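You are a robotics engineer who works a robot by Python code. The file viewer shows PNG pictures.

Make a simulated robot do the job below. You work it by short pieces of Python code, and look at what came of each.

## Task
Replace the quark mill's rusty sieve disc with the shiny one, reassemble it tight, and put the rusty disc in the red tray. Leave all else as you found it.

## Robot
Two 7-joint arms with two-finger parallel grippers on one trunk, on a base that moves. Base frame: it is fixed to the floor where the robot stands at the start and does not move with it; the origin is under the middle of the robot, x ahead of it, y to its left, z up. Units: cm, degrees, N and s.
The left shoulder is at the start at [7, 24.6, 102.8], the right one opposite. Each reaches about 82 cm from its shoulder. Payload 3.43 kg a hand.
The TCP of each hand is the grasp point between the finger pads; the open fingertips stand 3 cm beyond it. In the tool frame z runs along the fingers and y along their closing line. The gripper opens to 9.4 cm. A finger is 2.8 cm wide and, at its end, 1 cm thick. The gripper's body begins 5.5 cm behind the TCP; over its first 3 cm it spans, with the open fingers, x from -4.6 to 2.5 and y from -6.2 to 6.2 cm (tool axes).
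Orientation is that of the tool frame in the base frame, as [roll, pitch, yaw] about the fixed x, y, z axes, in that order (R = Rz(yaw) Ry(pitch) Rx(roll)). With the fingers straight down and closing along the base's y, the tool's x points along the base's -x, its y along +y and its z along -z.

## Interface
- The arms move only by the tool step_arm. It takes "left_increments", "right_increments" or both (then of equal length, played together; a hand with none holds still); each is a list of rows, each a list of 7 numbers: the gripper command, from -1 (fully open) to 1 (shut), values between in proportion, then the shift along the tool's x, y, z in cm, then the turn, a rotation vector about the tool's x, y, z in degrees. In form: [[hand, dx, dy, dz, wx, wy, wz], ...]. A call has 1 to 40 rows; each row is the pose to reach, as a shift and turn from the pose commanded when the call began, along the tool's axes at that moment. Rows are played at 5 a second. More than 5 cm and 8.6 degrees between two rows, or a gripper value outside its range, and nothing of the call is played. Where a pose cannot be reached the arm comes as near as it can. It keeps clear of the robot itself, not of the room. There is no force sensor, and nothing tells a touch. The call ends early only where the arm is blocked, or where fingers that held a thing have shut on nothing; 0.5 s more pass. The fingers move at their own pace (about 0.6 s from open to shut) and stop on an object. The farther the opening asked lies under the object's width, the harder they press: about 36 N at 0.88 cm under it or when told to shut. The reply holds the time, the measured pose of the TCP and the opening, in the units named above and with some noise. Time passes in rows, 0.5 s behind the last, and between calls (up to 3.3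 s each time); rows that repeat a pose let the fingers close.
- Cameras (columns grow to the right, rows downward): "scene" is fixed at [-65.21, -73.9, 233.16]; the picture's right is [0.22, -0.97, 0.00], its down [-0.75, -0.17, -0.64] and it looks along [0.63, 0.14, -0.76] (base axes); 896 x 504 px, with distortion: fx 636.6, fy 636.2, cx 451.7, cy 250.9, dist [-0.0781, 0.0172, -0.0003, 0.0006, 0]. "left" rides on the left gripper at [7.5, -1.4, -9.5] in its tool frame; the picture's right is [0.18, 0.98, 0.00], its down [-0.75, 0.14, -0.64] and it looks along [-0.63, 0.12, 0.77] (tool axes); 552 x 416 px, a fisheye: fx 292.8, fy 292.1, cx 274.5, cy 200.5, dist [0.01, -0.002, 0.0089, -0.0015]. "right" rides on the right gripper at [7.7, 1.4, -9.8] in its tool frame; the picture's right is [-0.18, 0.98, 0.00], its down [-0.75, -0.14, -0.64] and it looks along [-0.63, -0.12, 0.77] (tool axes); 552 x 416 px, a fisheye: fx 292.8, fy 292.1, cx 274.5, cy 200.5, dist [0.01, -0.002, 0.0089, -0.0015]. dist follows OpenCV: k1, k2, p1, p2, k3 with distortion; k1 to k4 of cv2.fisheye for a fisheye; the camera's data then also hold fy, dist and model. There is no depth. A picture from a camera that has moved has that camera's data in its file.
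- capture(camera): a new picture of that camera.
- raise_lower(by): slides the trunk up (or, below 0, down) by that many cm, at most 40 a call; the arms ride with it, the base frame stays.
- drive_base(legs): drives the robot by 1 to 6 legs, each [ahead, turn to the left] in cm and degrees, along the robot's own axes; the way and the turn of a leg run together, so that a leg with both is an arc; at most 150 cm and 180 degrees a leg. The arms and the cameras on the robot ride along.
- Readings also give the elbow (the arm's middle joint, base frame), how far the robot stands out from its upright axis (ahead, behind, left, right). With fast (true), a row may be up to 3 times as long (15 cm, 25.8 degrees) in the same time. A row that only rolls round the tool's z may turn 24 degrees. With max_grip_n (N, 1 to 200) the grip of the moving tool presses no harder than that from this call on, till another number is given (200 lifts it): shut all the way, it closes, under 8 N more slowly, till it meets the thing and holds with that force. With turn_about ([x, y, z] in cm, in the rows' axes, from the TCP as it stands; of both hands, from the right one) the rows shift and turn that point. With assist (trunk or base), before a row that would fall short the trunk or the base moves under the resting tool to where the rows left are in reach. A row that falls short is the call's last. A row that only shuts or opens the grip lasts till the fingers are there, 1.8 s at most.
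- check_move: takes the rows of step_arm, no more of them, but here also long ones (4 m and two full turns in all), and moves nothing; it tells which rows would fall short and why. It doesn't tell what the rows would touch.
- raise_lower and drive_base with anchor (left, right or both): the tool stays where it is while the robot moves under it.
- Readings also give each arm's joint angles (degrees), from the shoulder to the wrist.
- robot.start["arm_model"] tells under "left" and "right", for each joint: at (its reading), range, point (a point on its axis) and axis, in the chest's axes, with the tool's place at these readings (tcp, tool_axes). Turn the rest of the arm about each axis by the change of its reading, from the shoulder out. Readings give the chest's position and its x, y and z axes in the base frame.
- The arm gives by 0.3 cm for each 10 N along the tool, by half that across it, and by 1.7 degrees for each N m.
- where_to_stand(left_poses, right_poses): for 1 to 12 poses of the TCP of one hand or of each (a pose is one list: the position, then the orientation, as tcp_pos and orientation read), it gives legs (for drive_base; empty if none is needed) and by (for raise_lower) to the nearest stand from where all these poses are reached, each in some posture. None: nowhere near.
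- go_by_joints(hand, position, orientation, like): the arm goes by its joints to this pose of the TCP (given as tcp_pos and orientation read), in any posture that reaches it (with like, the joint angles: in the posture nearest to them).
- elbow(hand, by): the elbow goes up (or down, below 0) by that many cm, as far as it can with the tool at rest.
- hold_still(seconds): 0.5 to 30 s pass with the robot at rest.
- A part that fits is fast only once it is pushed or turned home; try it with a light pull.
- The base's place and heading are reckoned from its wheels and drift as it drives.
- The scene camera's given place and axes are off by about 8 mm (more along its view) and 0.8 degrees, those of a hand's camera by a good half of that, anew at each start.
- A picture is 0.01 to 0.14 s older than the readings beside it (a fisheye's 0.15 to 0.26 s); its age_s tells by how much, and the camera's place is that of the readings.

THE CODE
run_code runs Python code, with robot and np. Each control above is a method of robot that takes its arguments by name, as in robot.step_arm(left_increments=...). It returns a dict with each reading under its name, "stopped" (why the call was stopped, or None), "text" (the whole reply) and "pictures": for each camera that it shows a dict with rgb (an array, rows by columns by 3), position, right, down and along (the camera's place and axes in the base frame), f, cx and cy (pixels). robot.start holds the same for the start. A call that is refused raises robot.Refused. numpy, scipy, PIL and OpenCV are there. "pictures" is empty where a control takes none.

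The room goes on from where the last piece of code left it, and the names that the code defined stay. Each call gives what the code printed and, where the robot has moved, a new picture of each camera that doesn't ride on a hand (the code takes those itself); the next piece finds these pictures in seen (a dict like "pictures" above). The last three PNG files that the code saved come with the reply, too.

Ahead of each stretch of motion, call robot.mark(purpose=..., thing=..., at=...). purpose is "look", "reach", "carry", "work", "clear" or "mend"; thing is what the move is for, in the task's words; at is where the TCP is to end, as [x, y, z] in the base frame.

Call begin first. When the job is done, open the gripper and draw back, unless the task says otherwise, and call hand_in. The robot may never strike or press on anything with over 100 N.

Request:
begin()

```text
The code runs in /workdir/runs/start0.
time_s: 0.0
left_tcp_pos: [42.21, -4.93, 118.01]
left_orientation: [-180.0, 0.1, -180.0]
left_finger_gap: 9.4
left_joint angles: [142.8, -0.2, 75.9, 59.4, 92.4, 134.6, -169.5]
left_elbow: [25.08, 21.6, 125.57]
right_tcp_pos: [7.73, -61.24, 108.35]
right_orientation: [180.0, 0.0, -180.0]
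right_finger_gap: 9.4
right_joint angles: [155.3, 3.9, -105.4, 101.5, 55.4, -99.2, -80.0]
right_elbow: [18.83, -29.42, 129.18]
trunk travel left (down, up): [-60.8, 23.2]
robot x, y, heading: [-0.09, -0.4, -0.1]
stands out: [47.6, 27.2, 30.9, 67.5]
chest position: [-0.04, -0.04, 102.88]
chest axes: [[1.0, 0.0, -0.0001], [0.0, 1.0, 0.0002], [0.0001, -0.0002, 1.0]]
at 0 s; pictures: scene
```

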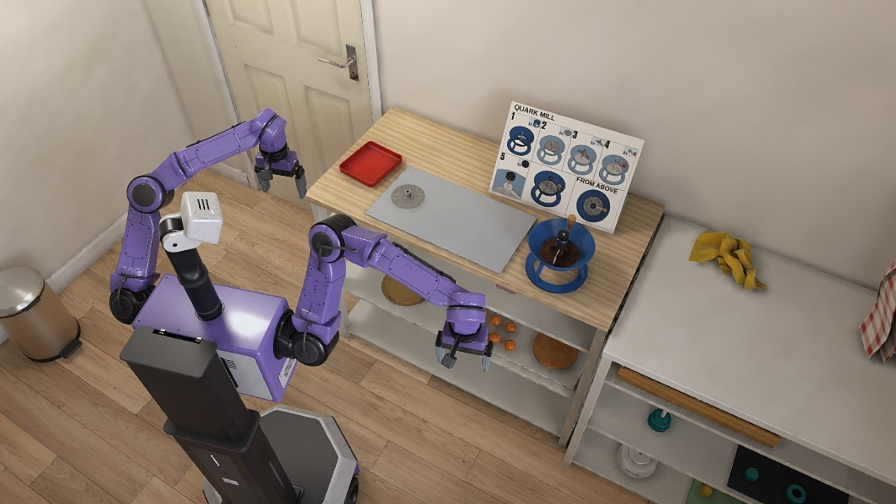

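```python
from PIL import Image
import cv2
print(robot.start.keys())
print(robot.start['arm_model'])
p=robot.capture(camera='scene')
print(p.keys()); print({k:v for k,v in p['pictures']['scene'].items() if k!='rgb'})
sc=p['pictures']['scene']
Image.fromarray(sc['rgb']).crop((470,90,670,310)).resize((1200,1320),Image.LANCZOS).save('a.png')
for c in ['left','right']:
    q=robot.capture(camera=c)['pictures'][c]
    print({k:v for k,v in q.items() if k!='rgb'})
    Image.fromarray(q['rgb']).resize((1104,832),Image.LANCZOS).save(c+'.png')
```

```text
dict_keys(['stopped', 'text', 'time_s', 'left_tcp_pos', 'left_orientation', 'left_finger_gap', 'left_joint angles', 'left_elbow', 'right_tcp_pos', 'right_orientation', 'right_finger_gap', 'right_joint angles', 'right_elbow', 'trunk travel left (down, up)', 'robot x, y, heading', 'stands out', 'chest position', 'chest axes', 'pictures', 'arm_model'])
{'left': {'at': [142.84, -0.25, 75.94, 59.35, 92.38, 134.59, -169.45], 'range': [[-66.0, 170.0], [-23.0, 147.0], [-147.0, 147.0], [2.0, 144.0], [-164.0, 164.0], [-164.0, 164.0], [-172.0, 172.0]], 'point': [[6.99, 17.73, 0.0], [6.99, 24.65, 0.0], [12.24, 24.61, 6.93], [25.04, 21.65, 22.64], [31.35, 14.15, 27.86], [42.09, -4.88, 34.17], [42.1, -4.88, 28.67]], 'axis': [[0.0, -1.0, 0.0002], [-0.797, 0.0001, 0.6039], [-0.6039, 0.0041, -0.797], [0.7738, 0.2428, -0.5851], [-0.4723, 0.8367, -0.2774], [0.1568, 0.852, 0.4996], [-0.0009, 0.0009, 1.0]], 'slides': [False, False, False, False, False, False, False], 'tcp': [42.11, -4.89, 15.17], 'tool_axes': [[-1.0, -0.0015, -0.0009], [-0.0015, 1.0, -0.0008], [0.0009, -0.0009, -1.0]]}, 'right': {'at': [155.33, 3.88, -105.36, 101.49, 55.42, -99.17, -79.98], 'range': [[-66.0, 170.0], [-23.0, 147.0], [-147.0, 147.0], [2.0, 144.0], [-164.0, 164.0], [-164.0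, 164.0], [-172.0, 172.0]], 'point': [[6.99, -17.69, 0.01], [6.99, -24.61, 0.01], [10.61, -25.19, 7.89], [18.25, -29.42, 26.42], [15.61, -40.13, 27.69], [7.75, -61.27, 24.73], [7.75, -61.27, 19.23]], 'axis': [[0.0, -1.0, 0.0002], [0.9087, -0.0001, -0.4174], [0.4164, -0.0675, 0.9067], [0.8688, -0.2643, -0.4187], [-0.3454, -0.9294, -0.1302], [-0.8527, -0.1512, -0.5001], [0.0, -0.0006, -1.0]], 'slides': [False, False, False, False, False, False, False], 'tcp': [7.75, -61.28, 5.73], 'tool_axes': [[-1.0, -0.0002, 0.0], [-0.0002, 1.0, -0.0006], [0.0, -0.0006, -1.0]]}}
dict_keys(['stopped', 'text', 'taken', 'pictures'])
{'position': array([-65.21, -73.9 , 233.16]), 'right': array([ 0.2247, -0.9744,  0.    ]), 'down': array([-0.7451, -0.1719, -0.6444]), 'along': array([ 0.6279,  0.1448, -0.7647]), 'f': 636.6, 'cx': 451.7, 'cy': 250.9, 'fy': 636.2, 'dist': array([-0.0781,  0.0172, -0.0003,  0.0006,  0.    ]), 'model': 'radial', 'age_s': 0.038}
{'position': array([ 34.75,  -6.36, 127.48]), 'right': array([-0.1865,  0.9824, -0.0013]), 'down': array([0.7524, 0.1437, 0.6429]), 'along': array([ 0.6317,  0.119 , -0.766 ]), 'f': 292.8, 'cx': 274.5, 'cy': 200.5, 'fy': 292.1, 'dist': array([ 0.01  , -0.002 ,  0.0089, -0.0015]), 'model': 'fisheye', 'age_s': 0.199}
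{'position': array([-4.0000e-02, -5.9940e+01,  1.1805e+02]), 'right': array([1.858e-01, 9.825e-01, 9.000e-04]), 'down': array([ 0.7536, -0.1431,  0.6415]), 'along': array([ 0.6305, -0.1185, -0.7671]), 'f': 292.8, 'cx': 274.5, 'cy': 200.5, 'fy': 292.1, 'dist': array([ 0.01  , -0.002 ,  0.0089, -0.0015]), 'model': 'fisheye', 'age_s': 0.179}
at 0 s; pictures: a.png, left.png, right.png
```

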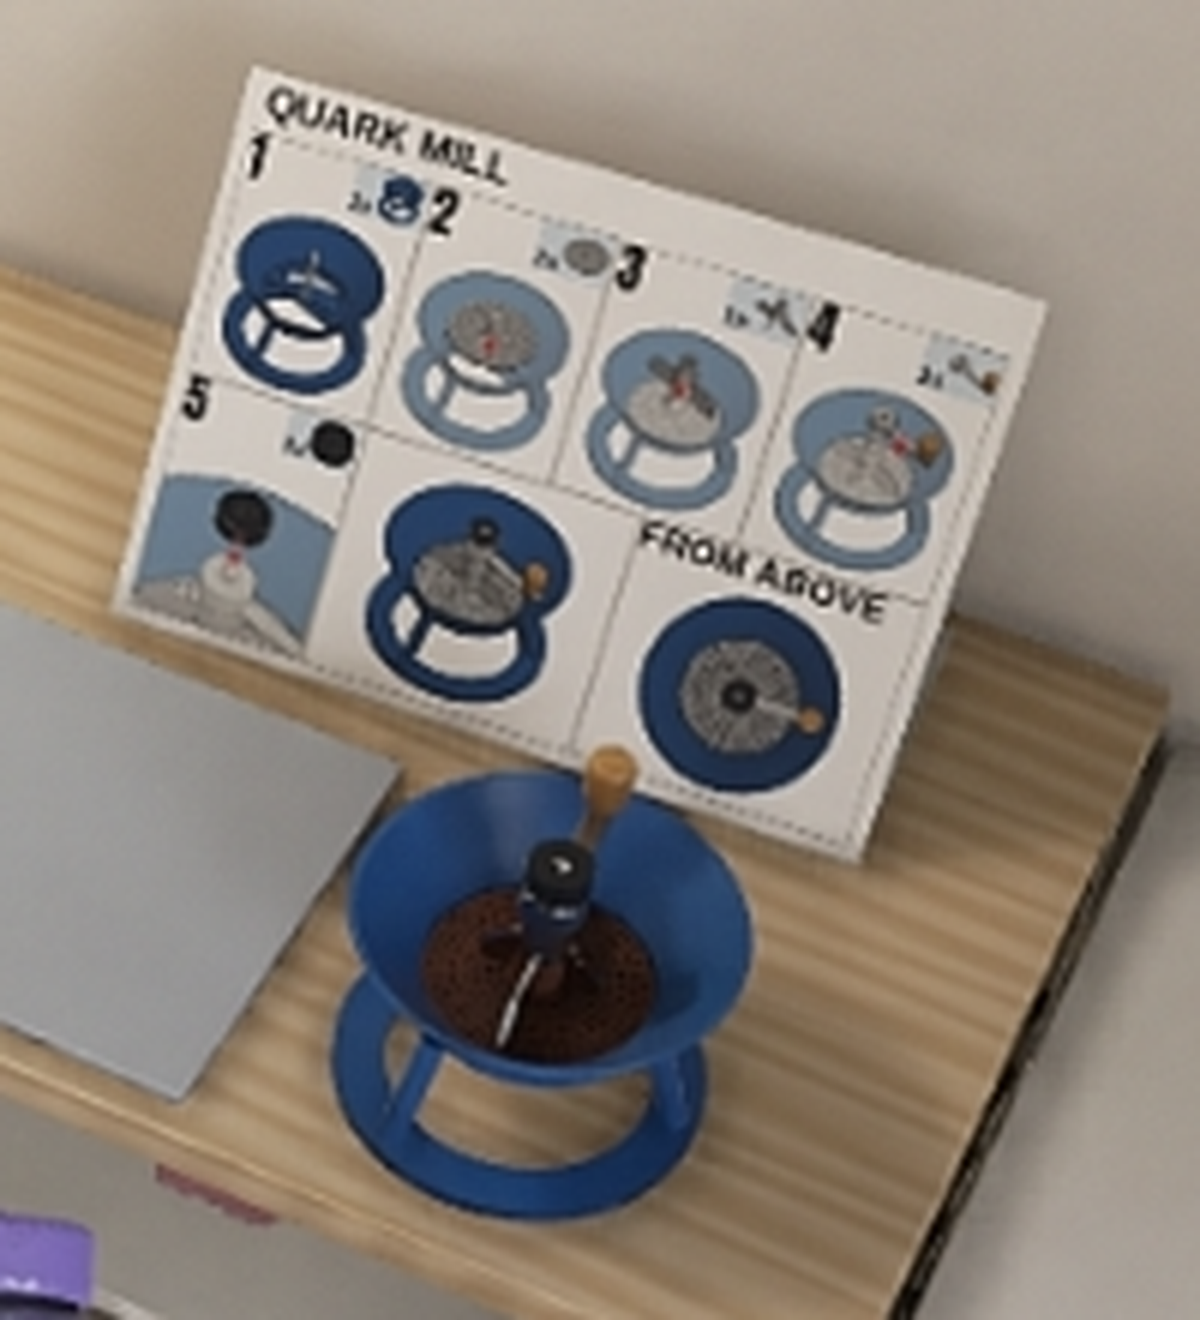

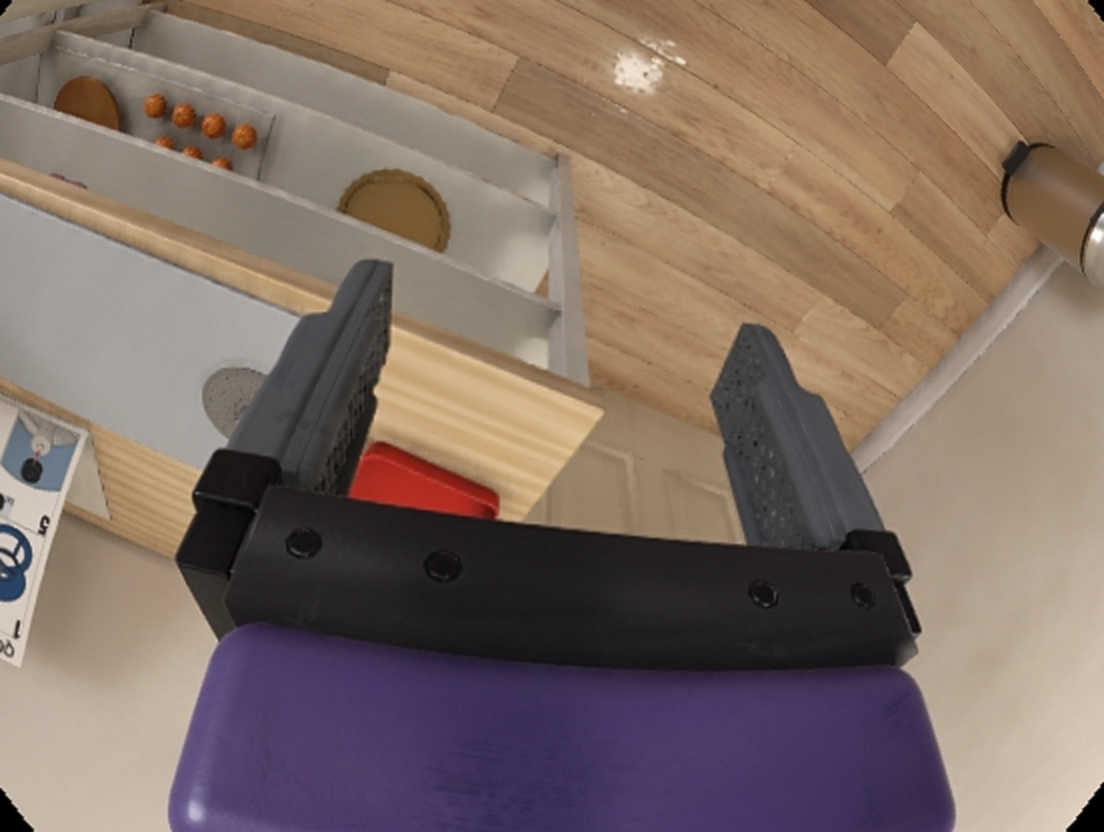

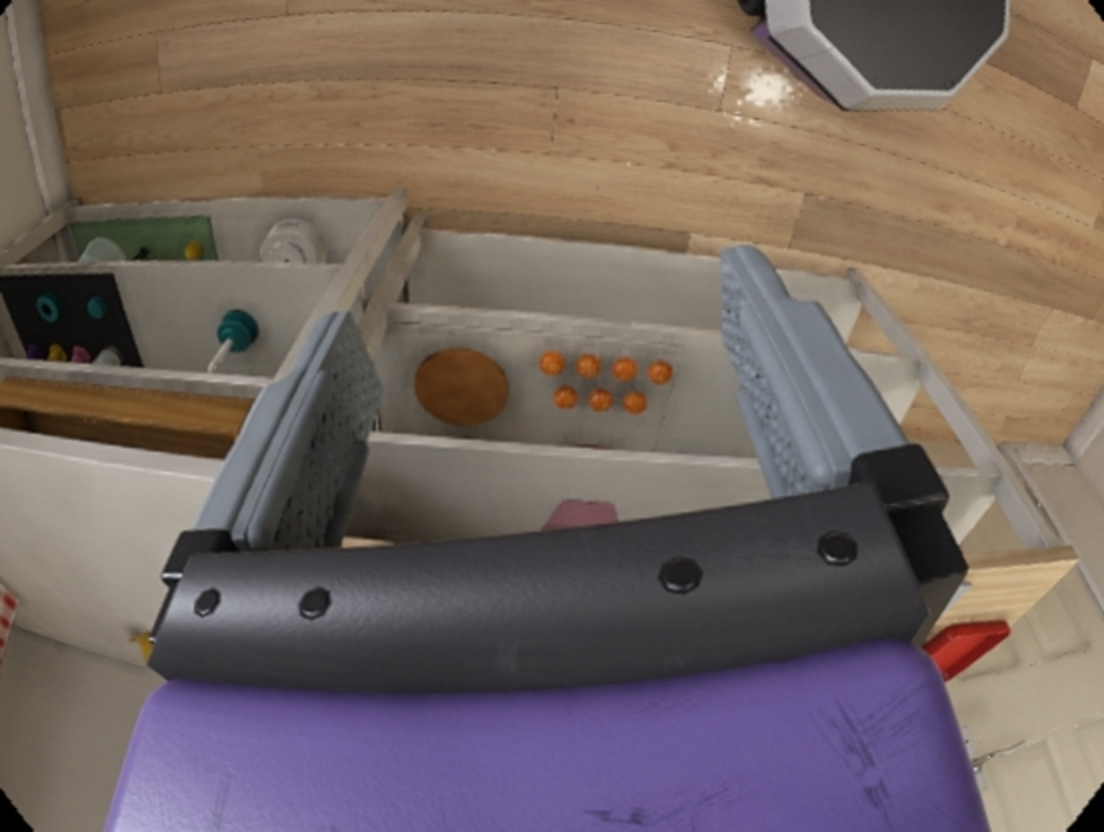

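```python
from scipy.spatial.transform import Rotation as Rot
def cap(c,n=1):
    ims=[robot.capture(camera=c)['pictures'][c] for _ in range(n)]
    q=dict(ims[-1]); q['rgb']=np.mean([i['rgb'].astype(float) for i in ims],0).round().astype(np.uint8)
    for k in ['position','right','down','along']:
        q[k]=np.mean([i[k] for i in ims],0)
    return q
def KK(q): return np.array([[q['f'],0,q['cx']],[0,q['fy'],q['cy']],[0,0,1.]])
def RR(q): return np.array([q['right'],q['down'],q['along']]).T
def ray(q,uv):
    uv=np.array(uv,float).reshape(-1,1,2)
    if q['model']=='fisheye': n=cv2.fisheye.undistortPoints(uv,KK(q),np.array(q['dist'],float))
    else: n=cv2.undistortPoints(uv,KK(q),np.array(q['dist'],float))
    n=n.reshape(-1,2); d=np.c_[n,np.ones(len(n))]@RR(q).T
    return (d/np.linalg.norm(d,axis=1)[:,None]).squeeze()
def onz(q,uv,z):
    d=ray(q,uv).reshape(-1,3); t=(z-q['position'][2])/d[:,2]
    return (q['position']+d*t[:,None]).squeeze()
def proj(q,P):
    P=np.array(P,float).reshape(-1,3); c=(P-q['position'])@RR(q)
    if q['model']=='fisheye':
        r=np.hypot(c[:,0],c[:,1]); th=np.arctan2(r,c[:,2]); k=q['dist']
        td=th*(1+k[0]*th**2+k[1]*th**4+k[2]*th**6+k[3]*th**8)
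        return np.c_[q['f']*td*c[:,0]/np.maximum(r,1e-9)+q['cx'],q['fy']*td*c[:,1]/np.maximum(r,1e-9)+q['cy']].squeeze()
    return cv2.projectPoints(c.reshape(-1,1,3),np.zeros(3),np.zeros(3),KK(q),np.array(q['dist'],float))[0].reshape(-1,2).squeeze()
def tri(obs):
    A=np.zeros((3,3));b=np.zeros(3)
    for q,uv in obs:
        d=ray(q,uv);M=np.eye(3)-np.outer(d,d);A+=M;b+=M@q['position']
    P=np.linalg.solve(A,b)
    return P,[np.round(proj(q,P)-uv,1) for q,uv in obs]
def crop(q,box,s,name,grid=0,pts=None):
    x0,y0,x1,y1=box
    im=np.array(Image.fromarray(q['rgb']).crop(box).resize((int((x1-x0)*s),int((y1-y0)*s)),Image.BICUBIC)).copy()
    if grid:
        for x in range((x0//grid+1)*grid,x1,grid):
            X=int((x-x0+.5)*s); cv2.line(im,(X,0),(X,10),(0,255,0),1); cv2.putText(im,str(x),(X-12,22),0,.4,(0,255,0),1)
            for y in range((y0//grid+1)*grid,y1,grid):
                cv2.circle(im,(X,int((y-y0+.5)*s)),1,(0,255,0),-1)
        for y in range((y0//grid+1)*grid,y1,grid):
            Y=int((y-y0+.5)*s); cv2.line(im,(0,Y),(10,Y),(0,255,0),1); cv2.putText(im,str(y),(12,Y+4),0,.4,(0,255,0),1)
    if pts is not None:
        for u,v in np.array(pts).reshape(-1,2):
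            cv2.circle(im,(int((u-x0+.5)*s),int((v-y0+.5)*s)),1,(255,0,255),-1)
    Image.fromarray(im).save(name)
np.set_printoptions(precision=2,suppress=True,linewidth=150)
S0=cap('scene',12); L0=cap('left',5); R0=cap('right',5)
crop(S0,(480,95,655,240),8,'a.png')
crop(S0,(510,200,610,300),12,'b.png',10)
crop(S0,(290,90,690,350),4,'c.png',20)
```

```text
at 0 s; pictures: a.png, b.png, c.png
```

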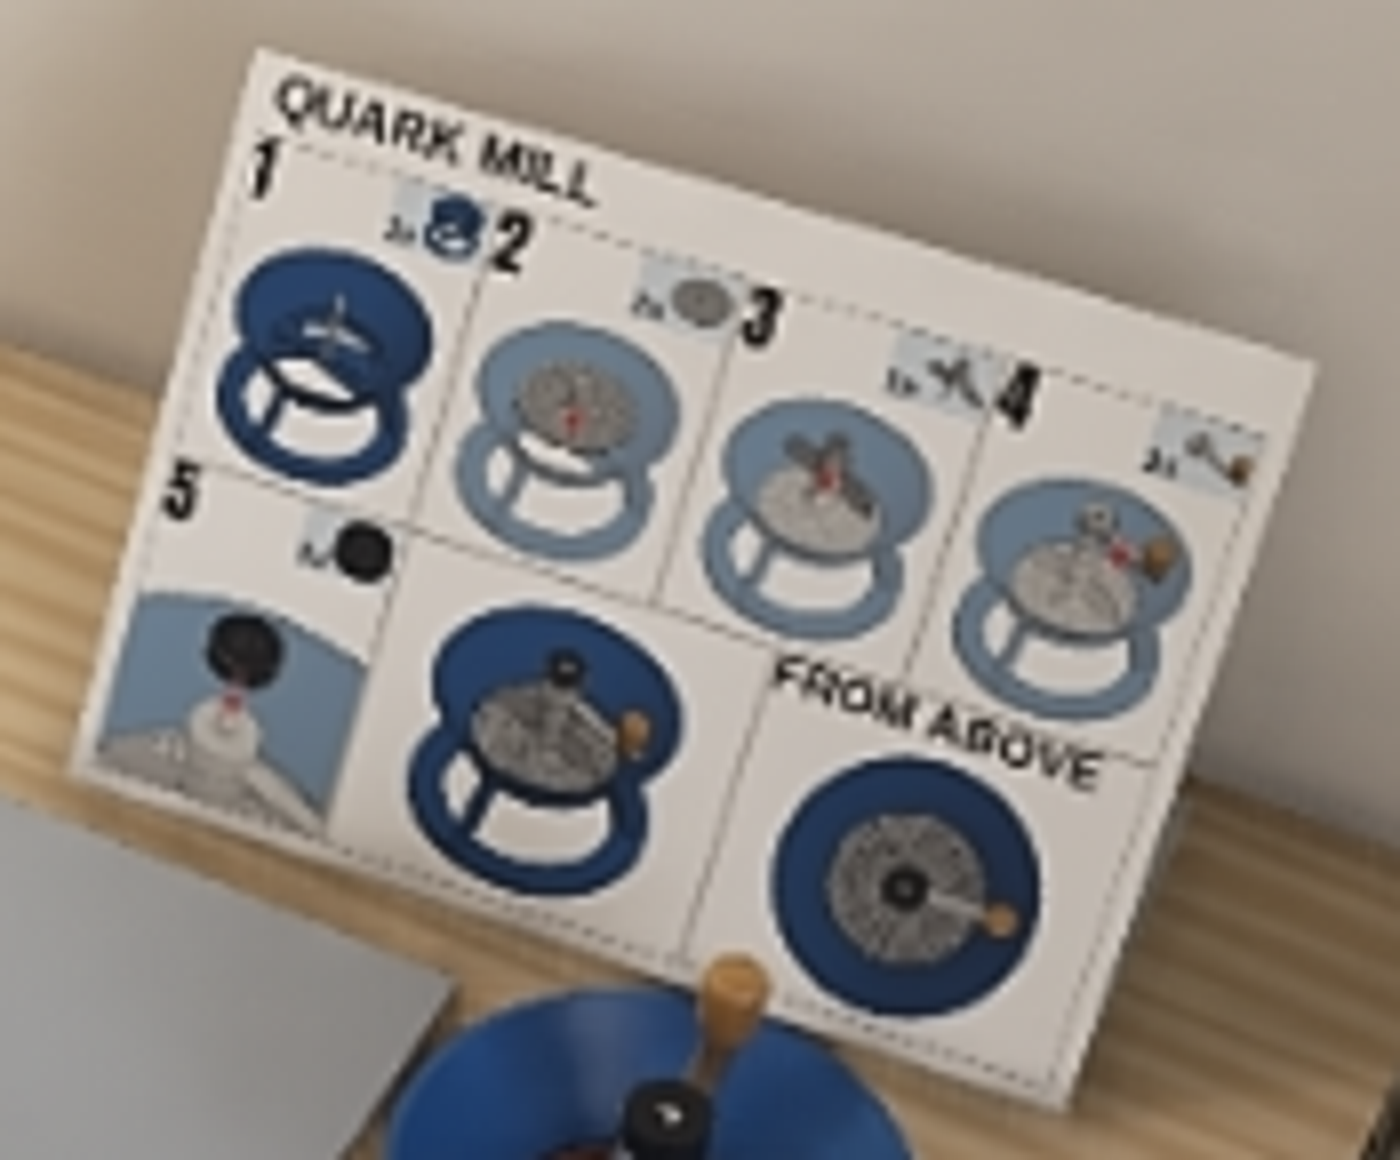

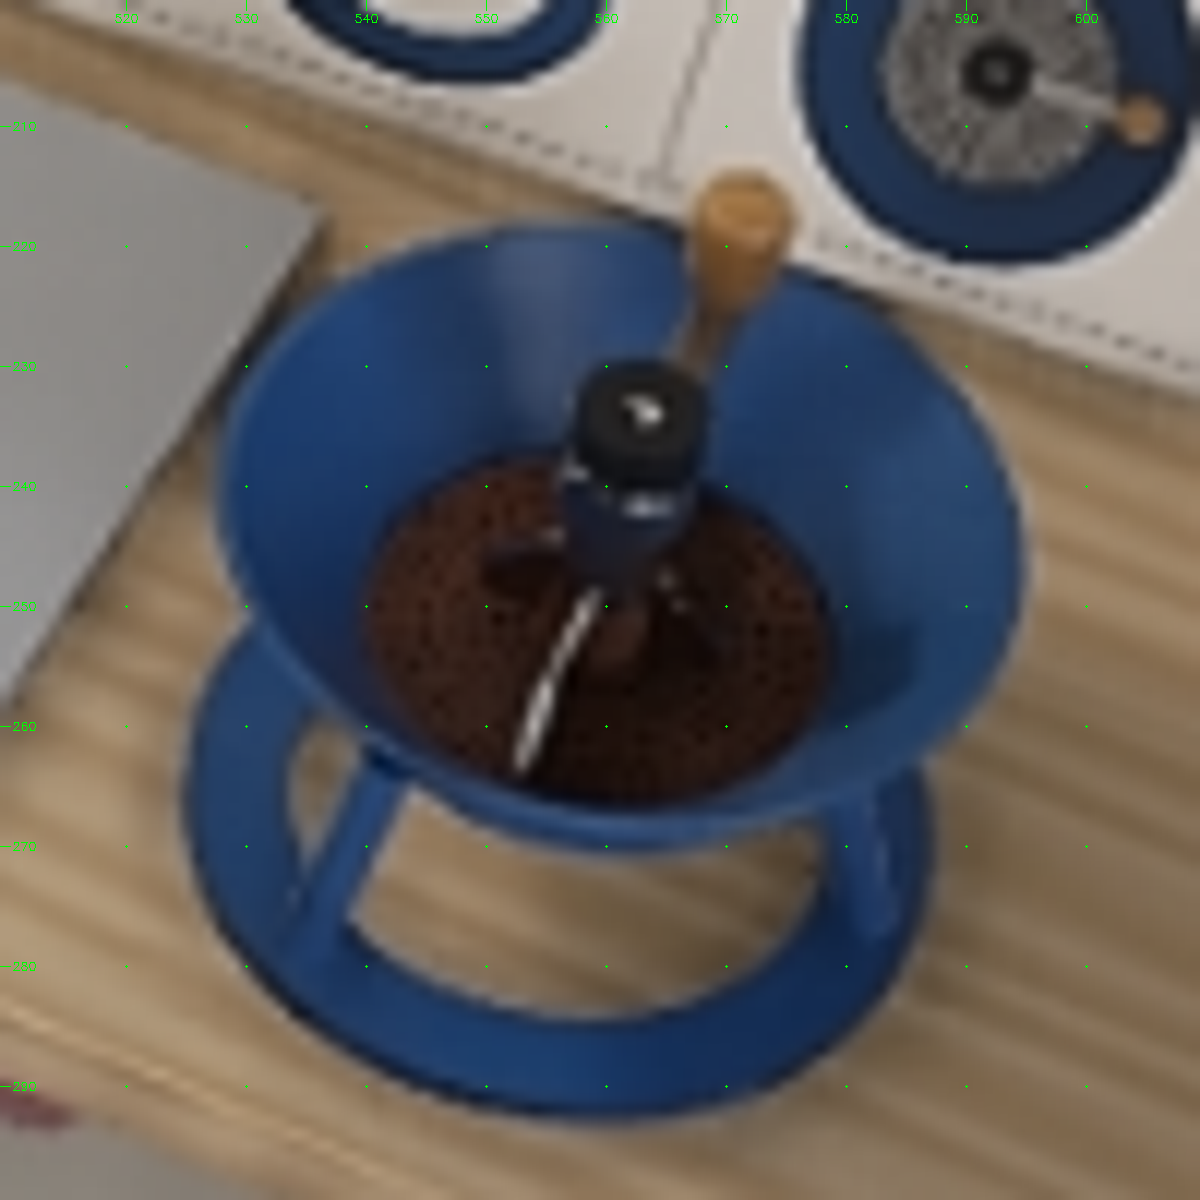

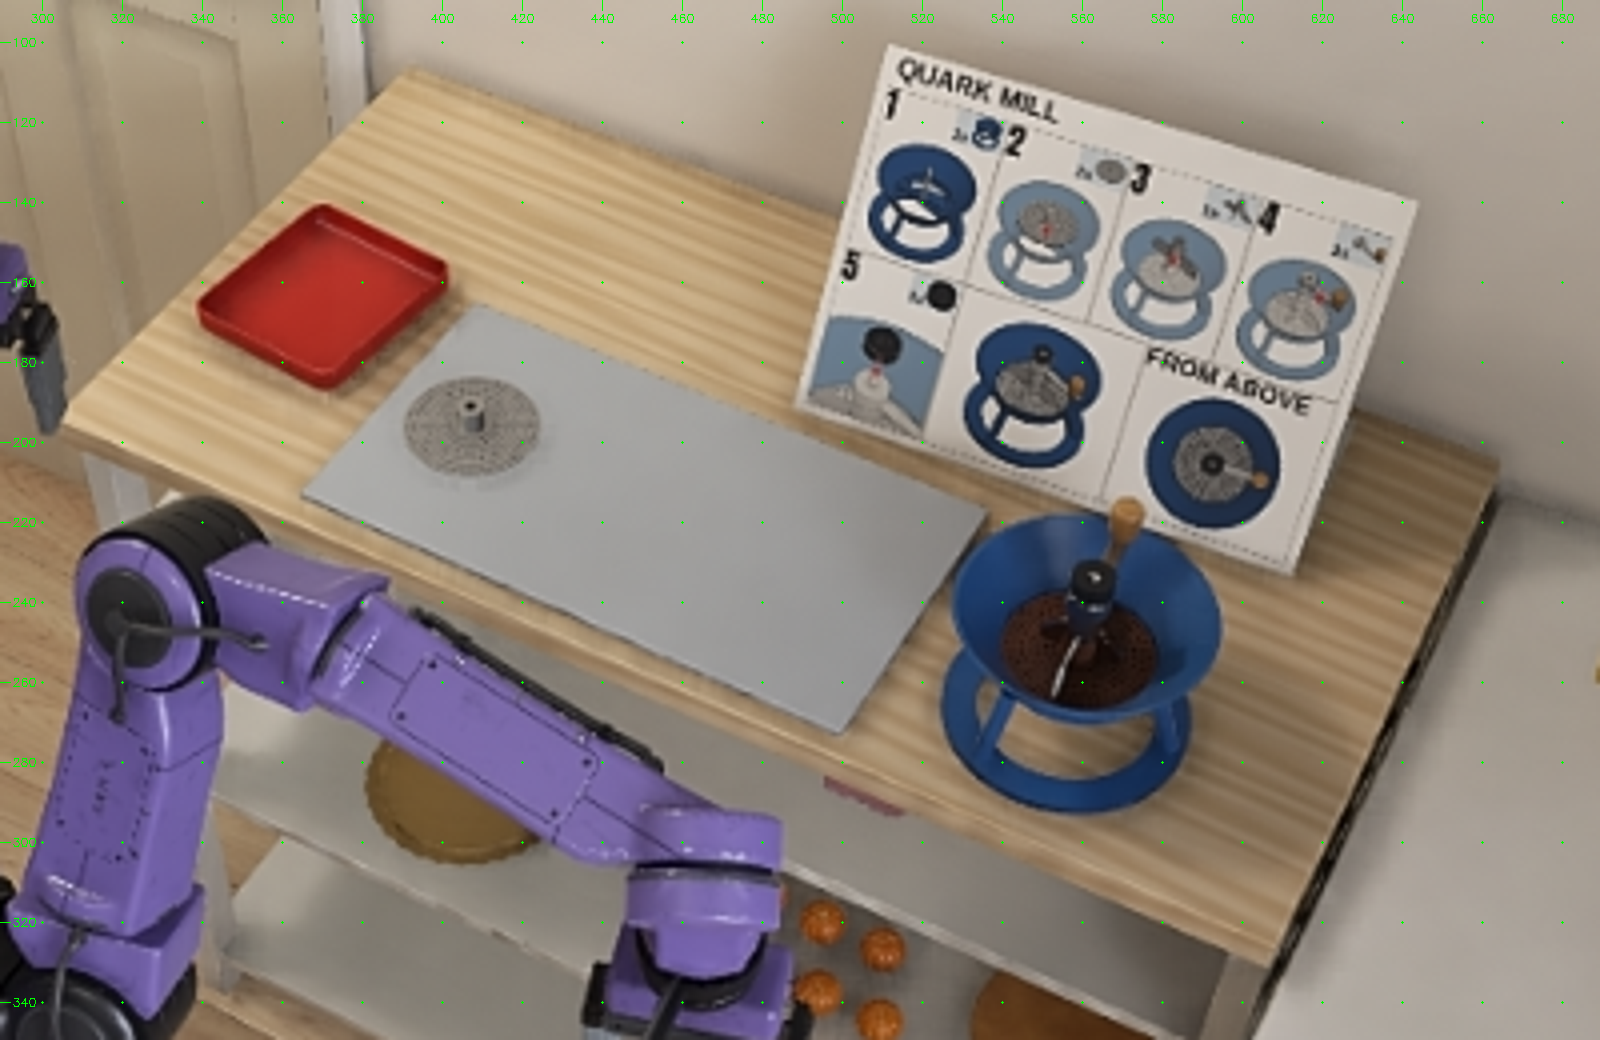

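```python
crop(L0,(0,80,320,350),4,'a.png',20)
crop(R0,(430,240,552,360),8,'b.png',10)
print(tri([(S0,(306.5,192)),(L0,(301.5,204.8))]))
print(tri([(S0,(306.5,192)),(L0,(301.5,204.8)),(R0,(537.5,279))]))
print('sheet bl',tri([(S0,(488.3,191)),(L0,(43.5,215))]))
print('sheet tl',tri([(S0,(512,100.5)),(L0,(10,333))]))
```

```text
(array([65.83,  4.13, 90.01]), [array([-0.1,  0.2]), array([-0.2,  0.4])])
(array([68.98,  5.32, 86.65]), [array([1.8, 0.4]), array([0.7, 2.1]), array([ 1.2, -1.3])])
sheet bl (array([ 81.29, -52.28,  88.31]), [array([ 0. , -0.4]), array([ 0. , -0.6])])
sheet tl (array([ 96.14, -55.78, 113.64]), [array([0. , 0.2]), array([0.1, 0.3])])
at 0 s; pictures: a.png, b.png
```

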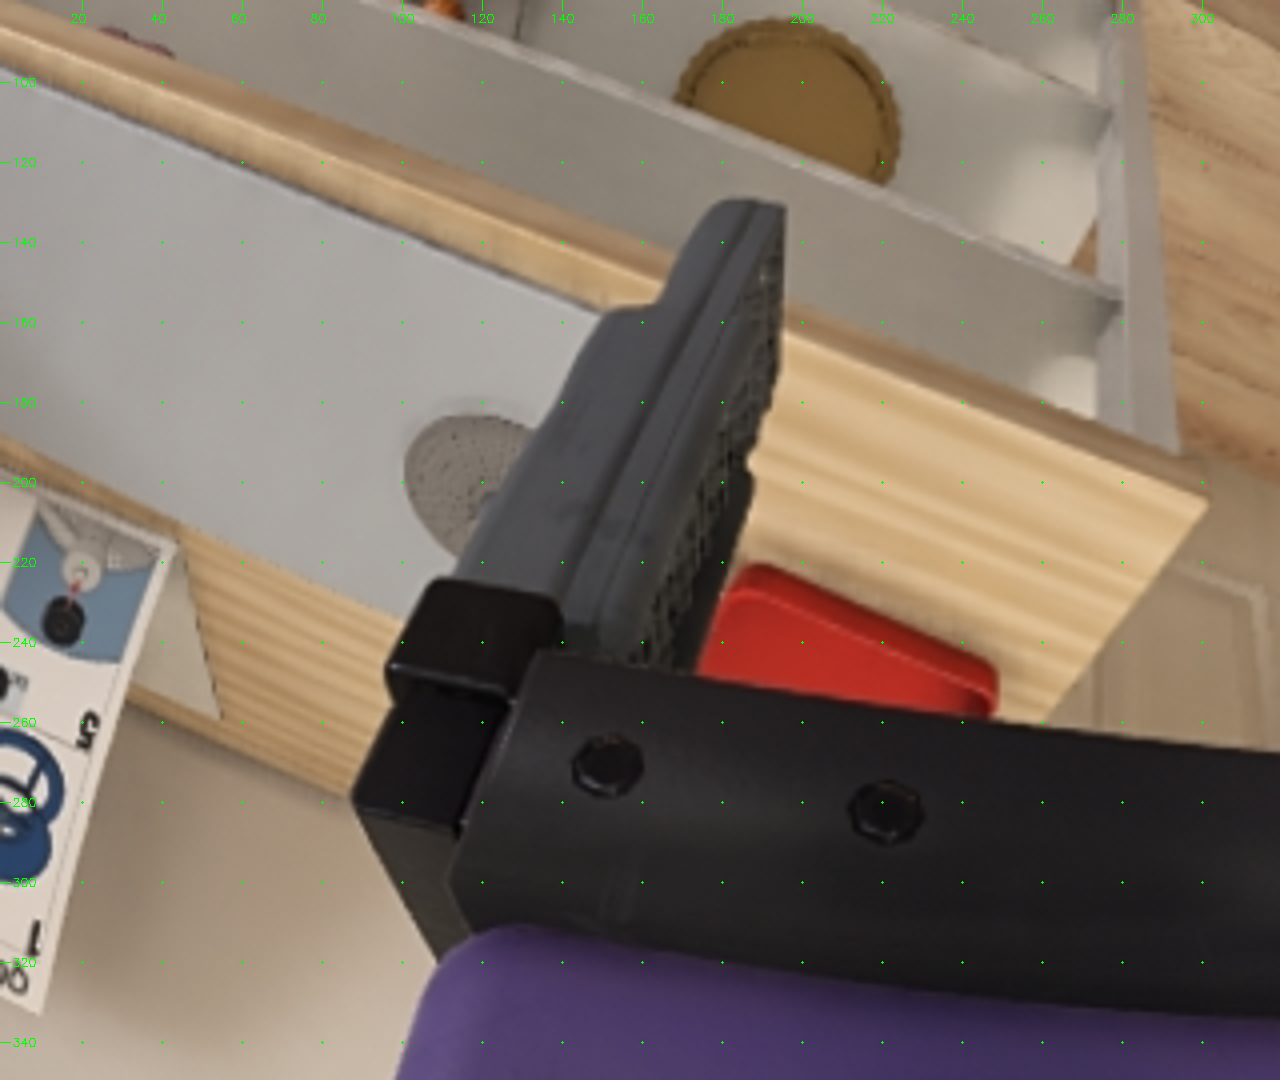

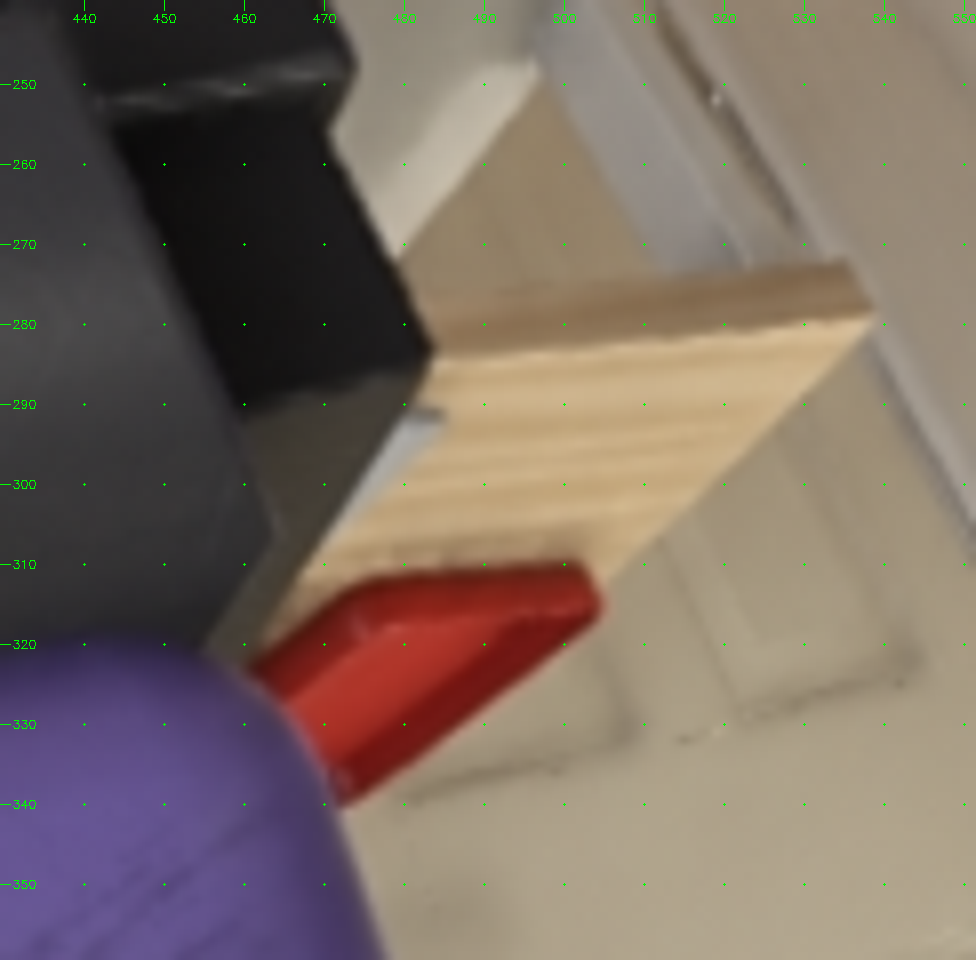

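```python
print(tri([(L0,(301.5,204.8)),(R0,(538.5,278.5))]))
print('mat corner',tri([(S0,(364.8,212.8)),(R0,(485.5,291.5))]))
zt=87
for n,uv,z in [('FL',(306.5,192),zt),('FR',(610,327),zt),('BL',(391,105),zt),('BR',(664,205),zt),('matFL',(365,213),zt),('matFR',(499.5,272.5),zt),('matBR',(536.5,217),zt),('matBL',(408.5,165.5),zt),('disc',(407.5,196),zt+.5),('tray',(370.5,162),zt+2),('t1',(370,140),zt+2),('t2',(401,156),zt+2),('t3',(370,183),zt+2),('t4',(339,165),zt+2),('mill',(556,269),zt+.5),('millL',(525,265),zt+.5),('millR',(587,273),zt+.5),('sheetBL',(488.3,191),zt),('sheetBR',(613,233),zt)]:
    print(n,onz(S0,uv,z))
for z in range(92,110,2): print(z,'nut',onz(S0,(563,233.7),z),'rim',onz(S0,(561.3,243.5),z),'disc',onz(S0,(559.3,252),z),'knob',onz(S0,(571.4,217.3),z))
print(onz(S0,(527.5,240),100)-onz(S0,(595,247),100), onz(S0,(539.5,251),95)-onz(S0,(579,253),95), onz(S0,(557.3,233),104)-onz(S0,(568.6,234),104))
```

```text
(array([68.54,  4.92, 86.89]), [array([-0.8,  0.9]), array([ 0.3, -0.7])])
mat corner (array([ 64.62, -16.53,  87.16]), [array([ 2.6, -1.4]), array([ 2.6, -2.5])])
FL [68.7   5.77 87.  ]
FR [ 37.95 -94.64  87.  ]
BL [119.33  -8.01  87.  ]
BR [  89.06 -108.59   87.  ]
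matFL [ 63.94 -15.93  87.  ]
matFR [ 49.9  -61.68  87.  ]
matBR [ 74.41 -69.1   87.  ]
matBL [ 88.44 -23.42  87.  ]
disc [ 73.79 -27.19  87.5 ]
tray [ 85.18 -11.15  89.  ]
t1 [96.05 -7.47 89.  ]
t2 [ 90.38 -20.35  89.  ]
t3 [ 75.41 -14.12  89.  ]
t4 [81.42 -1.26 89.  ]
mill [ 54.49 -77.63  87.5 ]
millL [ 53.95 -68.54  87.5 ]
millR [ 55.04 -86.66  87.5 ]
sheetBL [ 82.41 -52.11  87.  ]
sheetBR [ 73.05 -93.16  87.  ]
92 nut [ 64.65 -77.92  92.  ] rim [ 60.69 -77.87  92.  ] disc [ 57.3  -77.68  92.  ] knob [ 71.92 -79.66  92.  ]
94 nut [ 62.81 -77.86  94.  ] rim [ 58.91 -77.81  94.  ] disc [ 55.57 -77.63  94.  ] knob [ 69.97 -79.57  94.  ]
96 nut [ 60.97 -77.8   96.  ] rim [ 57.12 -77.76  96.  ] disc [ 53.83 -77.57  96.  ] knob [ 68.03 -79.49  96.  ]
98 nut [ 59.13 -77.75  98.  ] rim [ 55.34 -77.7   98.  ] disc [ 52.1  -77.52  98.  ] knob [ 66.09 -79.41  98.  ]
100 nut [ 57.29 -77.69 100.  ] rim [ 53.56 -77.64 100.  ] disc [ 50.36 -77.47 100.  ] knob [ 64.15 -79.33 100.  ]
102 nut [ 55.45 -77.63 102.  ] rim [ 51.77 -77.59 102.  ] disc [ 48.62 -77.41 102.  ] knob [ 62.2  -79.25 102.  ]
104 nut [ 53.61 -77.58 104.  ] rim [ 49.99 -77.53 104.  ] disc [ 46.89 -77.36 104.  ] knob [ 60.26 -79.17 104.  ]
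106 nut [ 51.77 -77.52 106.  ] rim [ 48.2  -77.48 106.  ] disc [ 45.15 -77.31 106.  ] knob [ 58.32 -79.09 106.  ]
108 nut [ 49.93 -77.46 108.  ] rim [ 46.42 -77.42 108.  ] disc [ 43.42 -77.25 108.  ] knob [ 56.37 -79.   108.  ]
[-1.66 18.59  0.  ] [-1.79 11.06  0.  ] [-0.33  3.05  0.  ]
at 0 s; pictures: none, as the robot has not moved
```

```python
from scipy.optimize import least_squares
AM=robot.start['arm_model']
def fk(h,q,pts=False):
    m=AM[h];R=np.eye(3);t=np.zeros(3);P=[]
    for i in range(7):
        a=np.array(m['axis'][i]);a=a/np.linalg.norm(a);p=np.array(m['point'][i])
        P.append(R@p+t)
        Ri=Rot.from_rotvec(a*np.radians(q[i]-m['at'][i])).as_matrix()
        t=t+R@(p-Ri@p);R=R@Ri
    T=R@np.array(m['tcp'])+t; A=R@np.array(m['tool_axes']).T
    return (T,A,np.array(P)) if pts else (T,A)
def Rz(a): return Rot.from_euler('z',a,degrees=True).as_matrix()
def Rdown(yaw): return Rz(yaw)@np.diag([-1.,1,-1])
def Rside(head,pitch):
    z=np.array([np.cos(np.radians(pitch)),0,-np.sin(np.radians(pitch))]);x=np.array([np.sin(np.radians(pitch)),0,np.cos(np.radians(pitch))])
    return Rz(head)@np.array([x,np.cross(z,x),z]).T
def eul(R): return Rot.from_matrix(R).as_euler('xyz',degrees=True)
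def mat(e): return Rot.from_euler('xyz',e,degrees=True).as_matrix()
def ik(h,p,R,stand,q0=None):
    C=Rz(stand[3]);pl=C.T@(np.array(p)-np.array(stand[:3]));Rl=C.T@R
    m=AM[h];q0=np.array(m['at'] if q0 is None else q0,float);rg=np.array(m['range'])
    def f(q):
        T,A=fk(h,q);return np.r_[T-pl,20*Rot.from_matrix(A@Rl.T).as_rotvec(),0.002*(q-q0)]
    s=least_squares(f,np.clip(q0,rg[:,0]+.1,rg[:,1]-.1),bounds=(rg[:,0],rg[:,1]))
    return s.x,np.linalg.norm(s.fun[:6]),(fk(h,s.x,1)[2]@C.T+stand[:3])
M=np.array([54.5,-77.6])
for uv,z in [((536,279),88),((583,277),88),((542,263.5),94)]:
    d=onz(S0,uv,z)[:2]-M;print(d,np.hypot(*d),np.degrees(np.arctan2(d[1],d[0])))
U=np.array([.293,.956]);N=np.array([.956,-.293])
for u,n,hd,zc in [(-38,20,-17,115),(-42,20,-17,115),(-35,20,-30,115)]:
    st=np.r_[u*U+n*N,zc,hd];print('stand',st)
    for nm,p in [('mill',[54.5,-77.6,104]),('millup',[54.5,-77.6,116]),('disc',[73.8,-27.2,91]),('tray',[85,-11,92]),('mat',[60,-55,90])]:
        q,e,P=ik('left',p,Rdown(-17),st);print('  ',nm,q.round(),round(e,2),P[3])
    for nm,p,R in [('legR',[53,-85.5,91.5],Rside(78,20)),('legR2',[52,-85,91.5],Rside(30,15)),('legF',[49,-72,91.5],Rside(-17,5)),('legF2',[49,-72,91.5],Rside(-40,5))]:
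        best=None
        for q7 in (-120,0,120):
            for q0 in ([155,4,-105,101,55,-99,q7],[40,40,-30,90,0,-50,q7]):
                q,e,P=ik('right',p,R,st,q0)
                if e<.1: print('  ',nm,q.round(),round(e,2),P[3])
```

```text
[-5.38  5.16] 7.457534774076329 136.18294673088303
[-1.61 -8.02] 8.178799137717037 -101.38040439576714
[-4.26  4.23] 6.004472322434367 135.15255806768218
stand [  7.99 -42.19 115.   -17.  ]
   mill [ 100.  -23.   90.   35.   64.  107. -155.] 3.57 [ 41.81 -41.44 119.27]
   millup [ 113.  -23.   90.   31.   71.  114. -161.] 5.13 [ 40.17 -40.93 125.09]
   disc [ 115.   44.   43.   82.   90.   75. -172.] 1.59 [ 47.43  -8.97 122.61]
   tray [ 117.   47.   31.   69.   90.   61. -172.] 8.61 [ 46.56  -7.02 122.21]
   mat [ 100.   15.   67.   80.   79.   85. -144.] 0.0 [ 50.52 -24.29 118.71]
   legR [ 105.   20.   -9.   59.   99. -118.   78.] 0.01 [ 30.01 -85.66 119.38]
   legR [ 104.   37.   20.   59.   63. -103.   81.] 0.01 [ 25.17 -90.7  117.89]
   legR [ 105.   19.  -11.   59.  102. -119.   78.] 0.0 [ 30.34 -85.26 119.33]
   legR [ 101.   41.   28.   59.   54. -101.   83.] 0.0 [ 23.97 -91.67 116.95]
   legR [ 105.   17.  -15.   59.  108. -122.   79.] 0.0 [ 30.95 -84.46 119.19]
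   legR [ 96.  46.  42.  59.  42. -98.  87.] 0.0 [ 22.31 -92.81 115.22]
   legR2 [127.  36.  -6. 104. 110. -68.  34.] 0.0 [ 21.85 -90.29 126.57]
   legR2 [122.  65.  17. 104.  71. -38.  34.] 0.0 [ 11.87 -96.18 119.57]
   legR2 [125.  28. -11. 104. 119. -77.  38.] 0.0 [ 24.85 -87.6  127.36]
   legR2 [111.  74.  34. 104.  52. -31.  42.] 0.0 [  9.09 -96.81 116.18]
   legR2 [121.  11. -20. 104. 139. -96.  49.] 0.0 [ 30.1  -81.63 126.98]
   legR2 [ 92.  78.  57. 104.  36. -27.  52.] 0.0 [  7.43 -96.85 113.68]
   legF [ 40.  58.  95. 130. 164. -89. -54.] 0.0 [ 12.13 -93.07 101.39]
   legF [170. 145. -33. 130. 143. -57. -92.] 0.01 [  1.23 -81.95  90.37]
   legF [ 40.  58.  95. 130. 164. -89. -54.] 0.01 [ 12.14 -93.07 101.4 ]
   legF [ 40.  58.  95. 130. 164. -89. -54.] 0.02 [ 12.17 -93.09 101.43]
   legF [ 122.  -23.    9.  130. -119. -114.   46.] 0.0 [ 33.91 -63.57 126.47]
   legF2 [ 120.  -19.   21.  122.  -92. -115.   35.] 0.0 [ 34.19 -65.25 126.29]
   legF2 [  19.   36.  118.  122.  164. -111.  -60.] 0.01 [ 11.98 -84.7   91.76]
   legF2 [ 121.  -21.   20.  122.  -92. -113.   35.] 0.0 [ 33.98 -64.04 126.46]
   legF2 [122. -23.  20. 122.  17. 110. 143.] 0.01 [ 33.76 -63.01 126.58]
   legF2 [ 122.  -23.   20.  122.  -92. -111.   35.] 0.0 [ 33.8  -63.18 126.56]
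stand [  6.81 -46.01 115.   -17.  ]
   mill [ 100.  -23.   90.   31.   60.  114. -163.] 1.31 [ 40.64 -45.26 119.28]
   millup [ 113.  -23.   90.   27.   66.  122. -170.] 2.99 [ 39.01 -44.76 125.04]
   disc [ 118.   47.   38.   83.   90.   72. -172.] 2.67 [ 45.4  -11.35 123.05]
   tray [ 118.   49.   28.   67.   90.   57. -172.] 9.8 [ 45.08 -10.22 122.04]
   mat [ 101.   22.   66.   85.   78.   85. -145.] 0.0 [ 49.53 -24.74 119.1 ]
   legR [ 108.   16.   -9.   65.   99. -112.   74.] 0.01 [ 29.87 -87.68 120.74]
   legR [106.  35.  19.  65.  61. -96.  77.] 0.01 [ 24.81 -93.7  119.03]
   legR [ 108.   15.  -11.   65.  102. -114.   74.] 0.0 [ 30.22 -87.18 120.69]
   legR [103.  40.  28.  65.  52. -93.  80.] 0.0 [ 23.41 -94.97 117.84]
   legR [ 107.   12.  -15.   65.  108. -117.   75.] 0.0 [ 30.89 -86.17 120.51]
   legR [ 97.  46.  43.  65.  38. -90.  85.] 0.0 [ 21.47 -96.43 115.62]
   legR2 [126.  35.  -1. 108. 114. -64.  28.] 0.0 [ 21.54 -93.49 126.66]
   legR2 [115.  66.  28. 108.  74. -31.  25.] 0.0 [  11.21 -100.11  118.15]
   legR2 [125.  23.  -8. 108. 125. -76.  34.] 0.0 [ 25.09 -89.77 127.83]
   legR2 [103.  72.  43. 108.  60. -25.  31.] 0.0 [   9.18 -100.56  115.43]
   legR2 [121.   5. -18. 108. 146. -96.  48.] 0.0 [ 30.41 -82.32 127.31]
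   legR2 [ 80.  76.  70. 108.  38. -19.  45.] 0.01 [   7.24 -100.56  112.34]
   legF [ 30.  48. 105. 127. 161. -89. -63.] 0.0 [ 11.53 -93.66  96.76]
   legF [ 36.  49. 100. 127. 164. -92. -59.] 0.01 [ 12.73 -94.3   97.96]
   legF [ 35.  49. 100. 127. 164. -92. -59.] 0.01 [ 12.72 -94.29  97.95]
   legF [ 36.  49.  99. 127. 164. -92. -59.] 0.02 [ 12.74 -94.3   97.97]
   legF [ 122.  -23.   16.  127. -115. -113.   39.] 0.0 [ 32.58 -67.02 126.68]
   legF2 [ 121.  -23.   25.  118.  -87. -114.   31.] 0.0 [ 32.81 -66.64 125.99]
   legF2 [ 121.  -23.   25.  118.  -87. -114.   31.] 0.0 [ 32.81 -66.64 125.99]
   legF2 [121. -23.  25. 118.  17. 114. 136.] 0.01 [ 32.8  -66.64 126.  ]
   legF2 [ 120.  -22.   25.  118.  -87. -115.   31.] 0.0 [ 32.95 -67.18 125.88]
stand [  8.86 -39.32 115.   -30.  ]
   mill [ 100.  -23.   87.   20.   60.  117. -163.] 0.31 [ 42.02 -46.21 119.08]
   millup [ 112.  -23.   89.   17.   59.  128. -171.] 2.16 [ 40.75 -45.48 124.39]
   disc [ 126.   66.   36.   94.   80.   82. -172.] 0.0 [ 50.76  -5.41 121.05]
   tray [ 140.   61.    7.   80.   90.   61. -172.] 7.0 [ 49.73  -5.4  124.14]
   mat [ 102.   31.   65.   93.   76.   84. -133.] 0.0 [ 55.95 -23.34 119.42]
   legR2 [117.  19.   2.  89. 111. -72.  47.] 0.0 [ 20.36 -85.1  124.65]
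   legR2 [107.  45.  32.  89.  70. -45.  46.] 0.0 [ 11.48 -91.55 119.09]
   legR2 [117.  12.  -4.  89. 121. -80.  50.] 0.0 [ 22.53 -82.88 124.97]
   legR2 [101.  50.  42.  89.  56. -39.  51.] 0.0 [  9.49 -92.36 116.8 ]
   legR2 [114.  -1. -16.  89. 139. -94.  58.] 0.0 [ 26.32 -78.23 124.3 ]
   legR2 [ 85.  57.  67.  89.  27. -32.  67.] 0.0 [  6.48 -92.84 112.16]
   legF [ 50.  47.  90. 122. 163. -76. -60.] 0.0 [  7.38 -89.15 100.91]
   legF [ 53.  47.  86. 122. 164. -78. -57.] 0.02 [  8.02 -89.49 101.78]
   legF [ 53.  47.  86. 122. 164. -78. -57.] 0.01 [  7.99 -89.47 101.74]
   legF [ 53.  47.  86. 122. 164. -78. -57.] 0.03 [  8.03 -89.49 101.79]
   legF [ 122.  -23.   13.  122. -134. -105.   35.] 0.0 [ 29.23 -65.73 126.68]
   legF2 [  3.  14. 134. 115. 138. -74. -91.] 0.0 [  3.27 -70.27  86.56]
   legF2 [  29.   30.  109.  115.  164. -100.  -65.] 0.01 [  8.7  -81.3   92.31]
   legF2 [ 119.  -21.   24.  115. -105. -109.   24.] 0.0 [ 29.59 -66.36 125.72]
   legF2 [ 120.  -23.   24.  115. -104. -107.   25.] 0.0 [ 29.58 -65.36 125.9 ]
at 0 s; pictures: none, as the robot has not moved
```

```python
print('base front',onz(R0,(425,54),28),onz(R0,(472,53),28),onz(R0,(384,15),28),onz(R0,(503,17),28))
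def ikm(h,p,R,stand,q0,freeyaw=False):
    C=Rz(stand[3]);pl=C.T@(np.array(p)-np.array(stand[:3]));Rl=C.T@R
    rg=np.array(AM[h]['range']);q0=np.array(q0,float)
    def f(q):
        T,A=fk(h,q)
        e=(A[:,2]-Rl[:,2]) if freeyaw else Rot.from_matrix(A@Rl.T).as_rotvec()
        mg=np.minimum(q-rg[:,0],rg[:,1]-q)
        return np.r_[T-pl,20*e,0.0003*(q-q0),0.004*np.maximum(0,35-mg)]
    s=least_squares(f,np.clip(q0,rg[:,0]+.1,rg[:,1]-.1),bounds=(rg[:,0],rg[:,1]),max_nfev=40)
    return s.x,np.linalg.norm(s.fun[:6]),(fk(h,s.x,1)[2]@C.T+stand[:3])
for u,n,hd,zc in [(-38,27,-35,115),(-30,28,-45,115),(-25,28,-50,115),(-44,27,-25,115),(-35,28,-40,118)]:
    st=np.r_[u*U+n*N,zc,hd];print('stand',st)
    for nm,p,yw in [('mill',[54.5,-77.6,104],-15),('millup',[54.5,-77.6,114],-15),('disc',[73.8,-27.2,91],0),('tray',[85,-11,92],20),('mat',[60,-55,90],-15)]:
        q,e,P=ikm('left',p,Rdown(yw),st,AM['left']['at']);print('  ',nm,q.round(),round(e,2),P[3])
    for nm,p,R in [('legR2',[52,-85,91.5],Rside(30,20)),('legR3',[52,-85,91.5],Rside(0,15))]:
        q,e,P=ikm('right',p,R,st,[155,4,-105,101,55,-99,0]); print('  ',nm,q.round(),round(e,2),P[3])
```

```text
base front [ 22.54 -14.9   28.  ] [22.32  3.98 28.  ] [  9.31 -28.53  28.  ] [ 8.73 17.1  28.  ]
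stand [ 14.68 -44.24 115.   -35.  ]
   mill [ 107.    6.   81.   72.   74.  107. -129.] 0.0 [ 57.44 -44.15 123.01]
   millup [ 117.    2.   82.   63.   76.  119. -140.] 0.0 [ 54.93 -44.43 127.79]
   disc [  80.   98.   91.  113.   58.   98. -159.] 0.01 [ 50.43  -3.67 115.21]
   tray [  17.   98.  147.   75.   74.   92. -172.] 0.12 [ 52.52  -5.35 117.93]
   mat [ 110.   48.   58.  118.   71.   82. -118.] 0.0 [ 62.74 -23.67 120.75]
   legR2 [124.  12.   2. 104. 115. -68.  38.] 0.0 [ 23.6  -87.65 128.34]
   legR3 [113.  40.  28. 119. 152. -52. -20.] 0.01 [ 14.23 -95.61 121.68]
stand [ 17.98 -36.88 115.   -45.  ]
   mill [ 109.    5.   76.   66.   79.  105. -125.] 0.0 [ 59.57 -44.42 123.79]
   millup [ 116.    1.   81.   56.   75.  121. -137.] 0.0 [ 57.28 -44.63 127.31]
   disc [ 116.  113.   60.  126.   42.  112. -156.] 0.01 [ 54.67   0.38 109.67]
   tray [ 170.   46.  -52.   95.  140.   52. -172.] 0.23 [ 59.7  -12.18 132.99]
   mat [ 109.   48.   59.  119.   70.   83. -107.] 0.0 [ 68.95 -24.72 120.43]
   legR2 [116.  12.   7.  87.  99. -70.  52.] 0.0 [ 20.59 -82.02 125.04]
   legR3 [113.  33.  27. 106. 131. -44.  -1.] 0.0 [ 12.38 -86.55 122.36]
stand [ 19.44 -32.1  115.   -50.  ]
   mill [ 104.    2.   81.   57.   71.  111. -127.] 0.0 [ 59.61 -44.44 121.67]
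   millup [ 113.   -3.   82.   45.   69.  125. -140.] 0.0 [ 56.54 -44.83 125.95]
   disc [ 112.  115.   63.  130.   43.  111. -148.] 0.01 [ 58.27   2.56 110.1 ]
   tray [ 170.   40.  -57.  103.  150.   45. -172.] 0.18 [ 61.75 -12.49 135.14]
   mat [ 108.   47.   60.  117.   70.   83. -103.] 0.0 [ 71.2  -25.41 120.24]
   legR2 [109.  11.  11.  72.  90. -73.  64.] 0.0 [ 19.07 -77.89 121.77]
   legR3 [116.  16.  16.  95. 128. -54.  24.] 0.0 [ 16.54 -78.29 124.52]
stand [ 12.92 -49.98 115.   -25.  ]
   mill [ 108.    2.   81.   73.   76.  106. -134.] 0.0 [ 54.02 -44.03 123.59]
   millup [ 119.   -1.   82.   64.   80.  117. -145.] 0.0 [ 51.43 -44.47 128.46]
   disc [ 139.   78.   27.  101.   70.   88. -164.] 0.0 [ 47.67  -8.02 118.77]
   tray [ 127.   68.   25.   62.   90.   81. -172.] 2.12 [ 50.88 -11.31 120.11]
   mat [ 109.   43.   59.  113.   73.   81. -128.] 0.0 [ 57.33 -23.74 120.97]
   legR2 [129.  17.  -1. 118. 126. -68.  25.] 0.0 [ 26.6  -92.74 130.05]
   legR3 [106.  56.  35. 129. 162. -59. -38.] 0.01 [  15.29 -103.51  117.58]
stand [ 16.51 -41.66 118.   -40.  ]
   mill [ 106.    8.   77.   75.   77.  102. -122.] 0.0 [ 59.93 -44.55 125.42]
   millup [ 115.    6.   80.   68.   78.  114. -132.] 0.0 [ 58.08 -44.36 129.85]
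   disc [ 116.  108.   55.  119.   46.  103. -158.] 0.01 [ 51.72  -2.16 113.51]
   tray [ 167.   57.  -42.   84.  128.   57. -172.] 0.01 [ 58.16 -11.28 131.17]
   mat [ 107.   49.   56.  120.   67.   79. -110.] 0.0 [ 66.4  -24.86 122.34]
   legR2 [116.  12.   5.  95. 109. -68.  40.] 0.0 [ 23.   -86.55 127.82]
   legR3 [108.  35.  28. 111. 143. -52. -12.] 0.01 [ 14.62 -92.36 123.09]
at 0 s; pictures: none, as the robot has not moved
```

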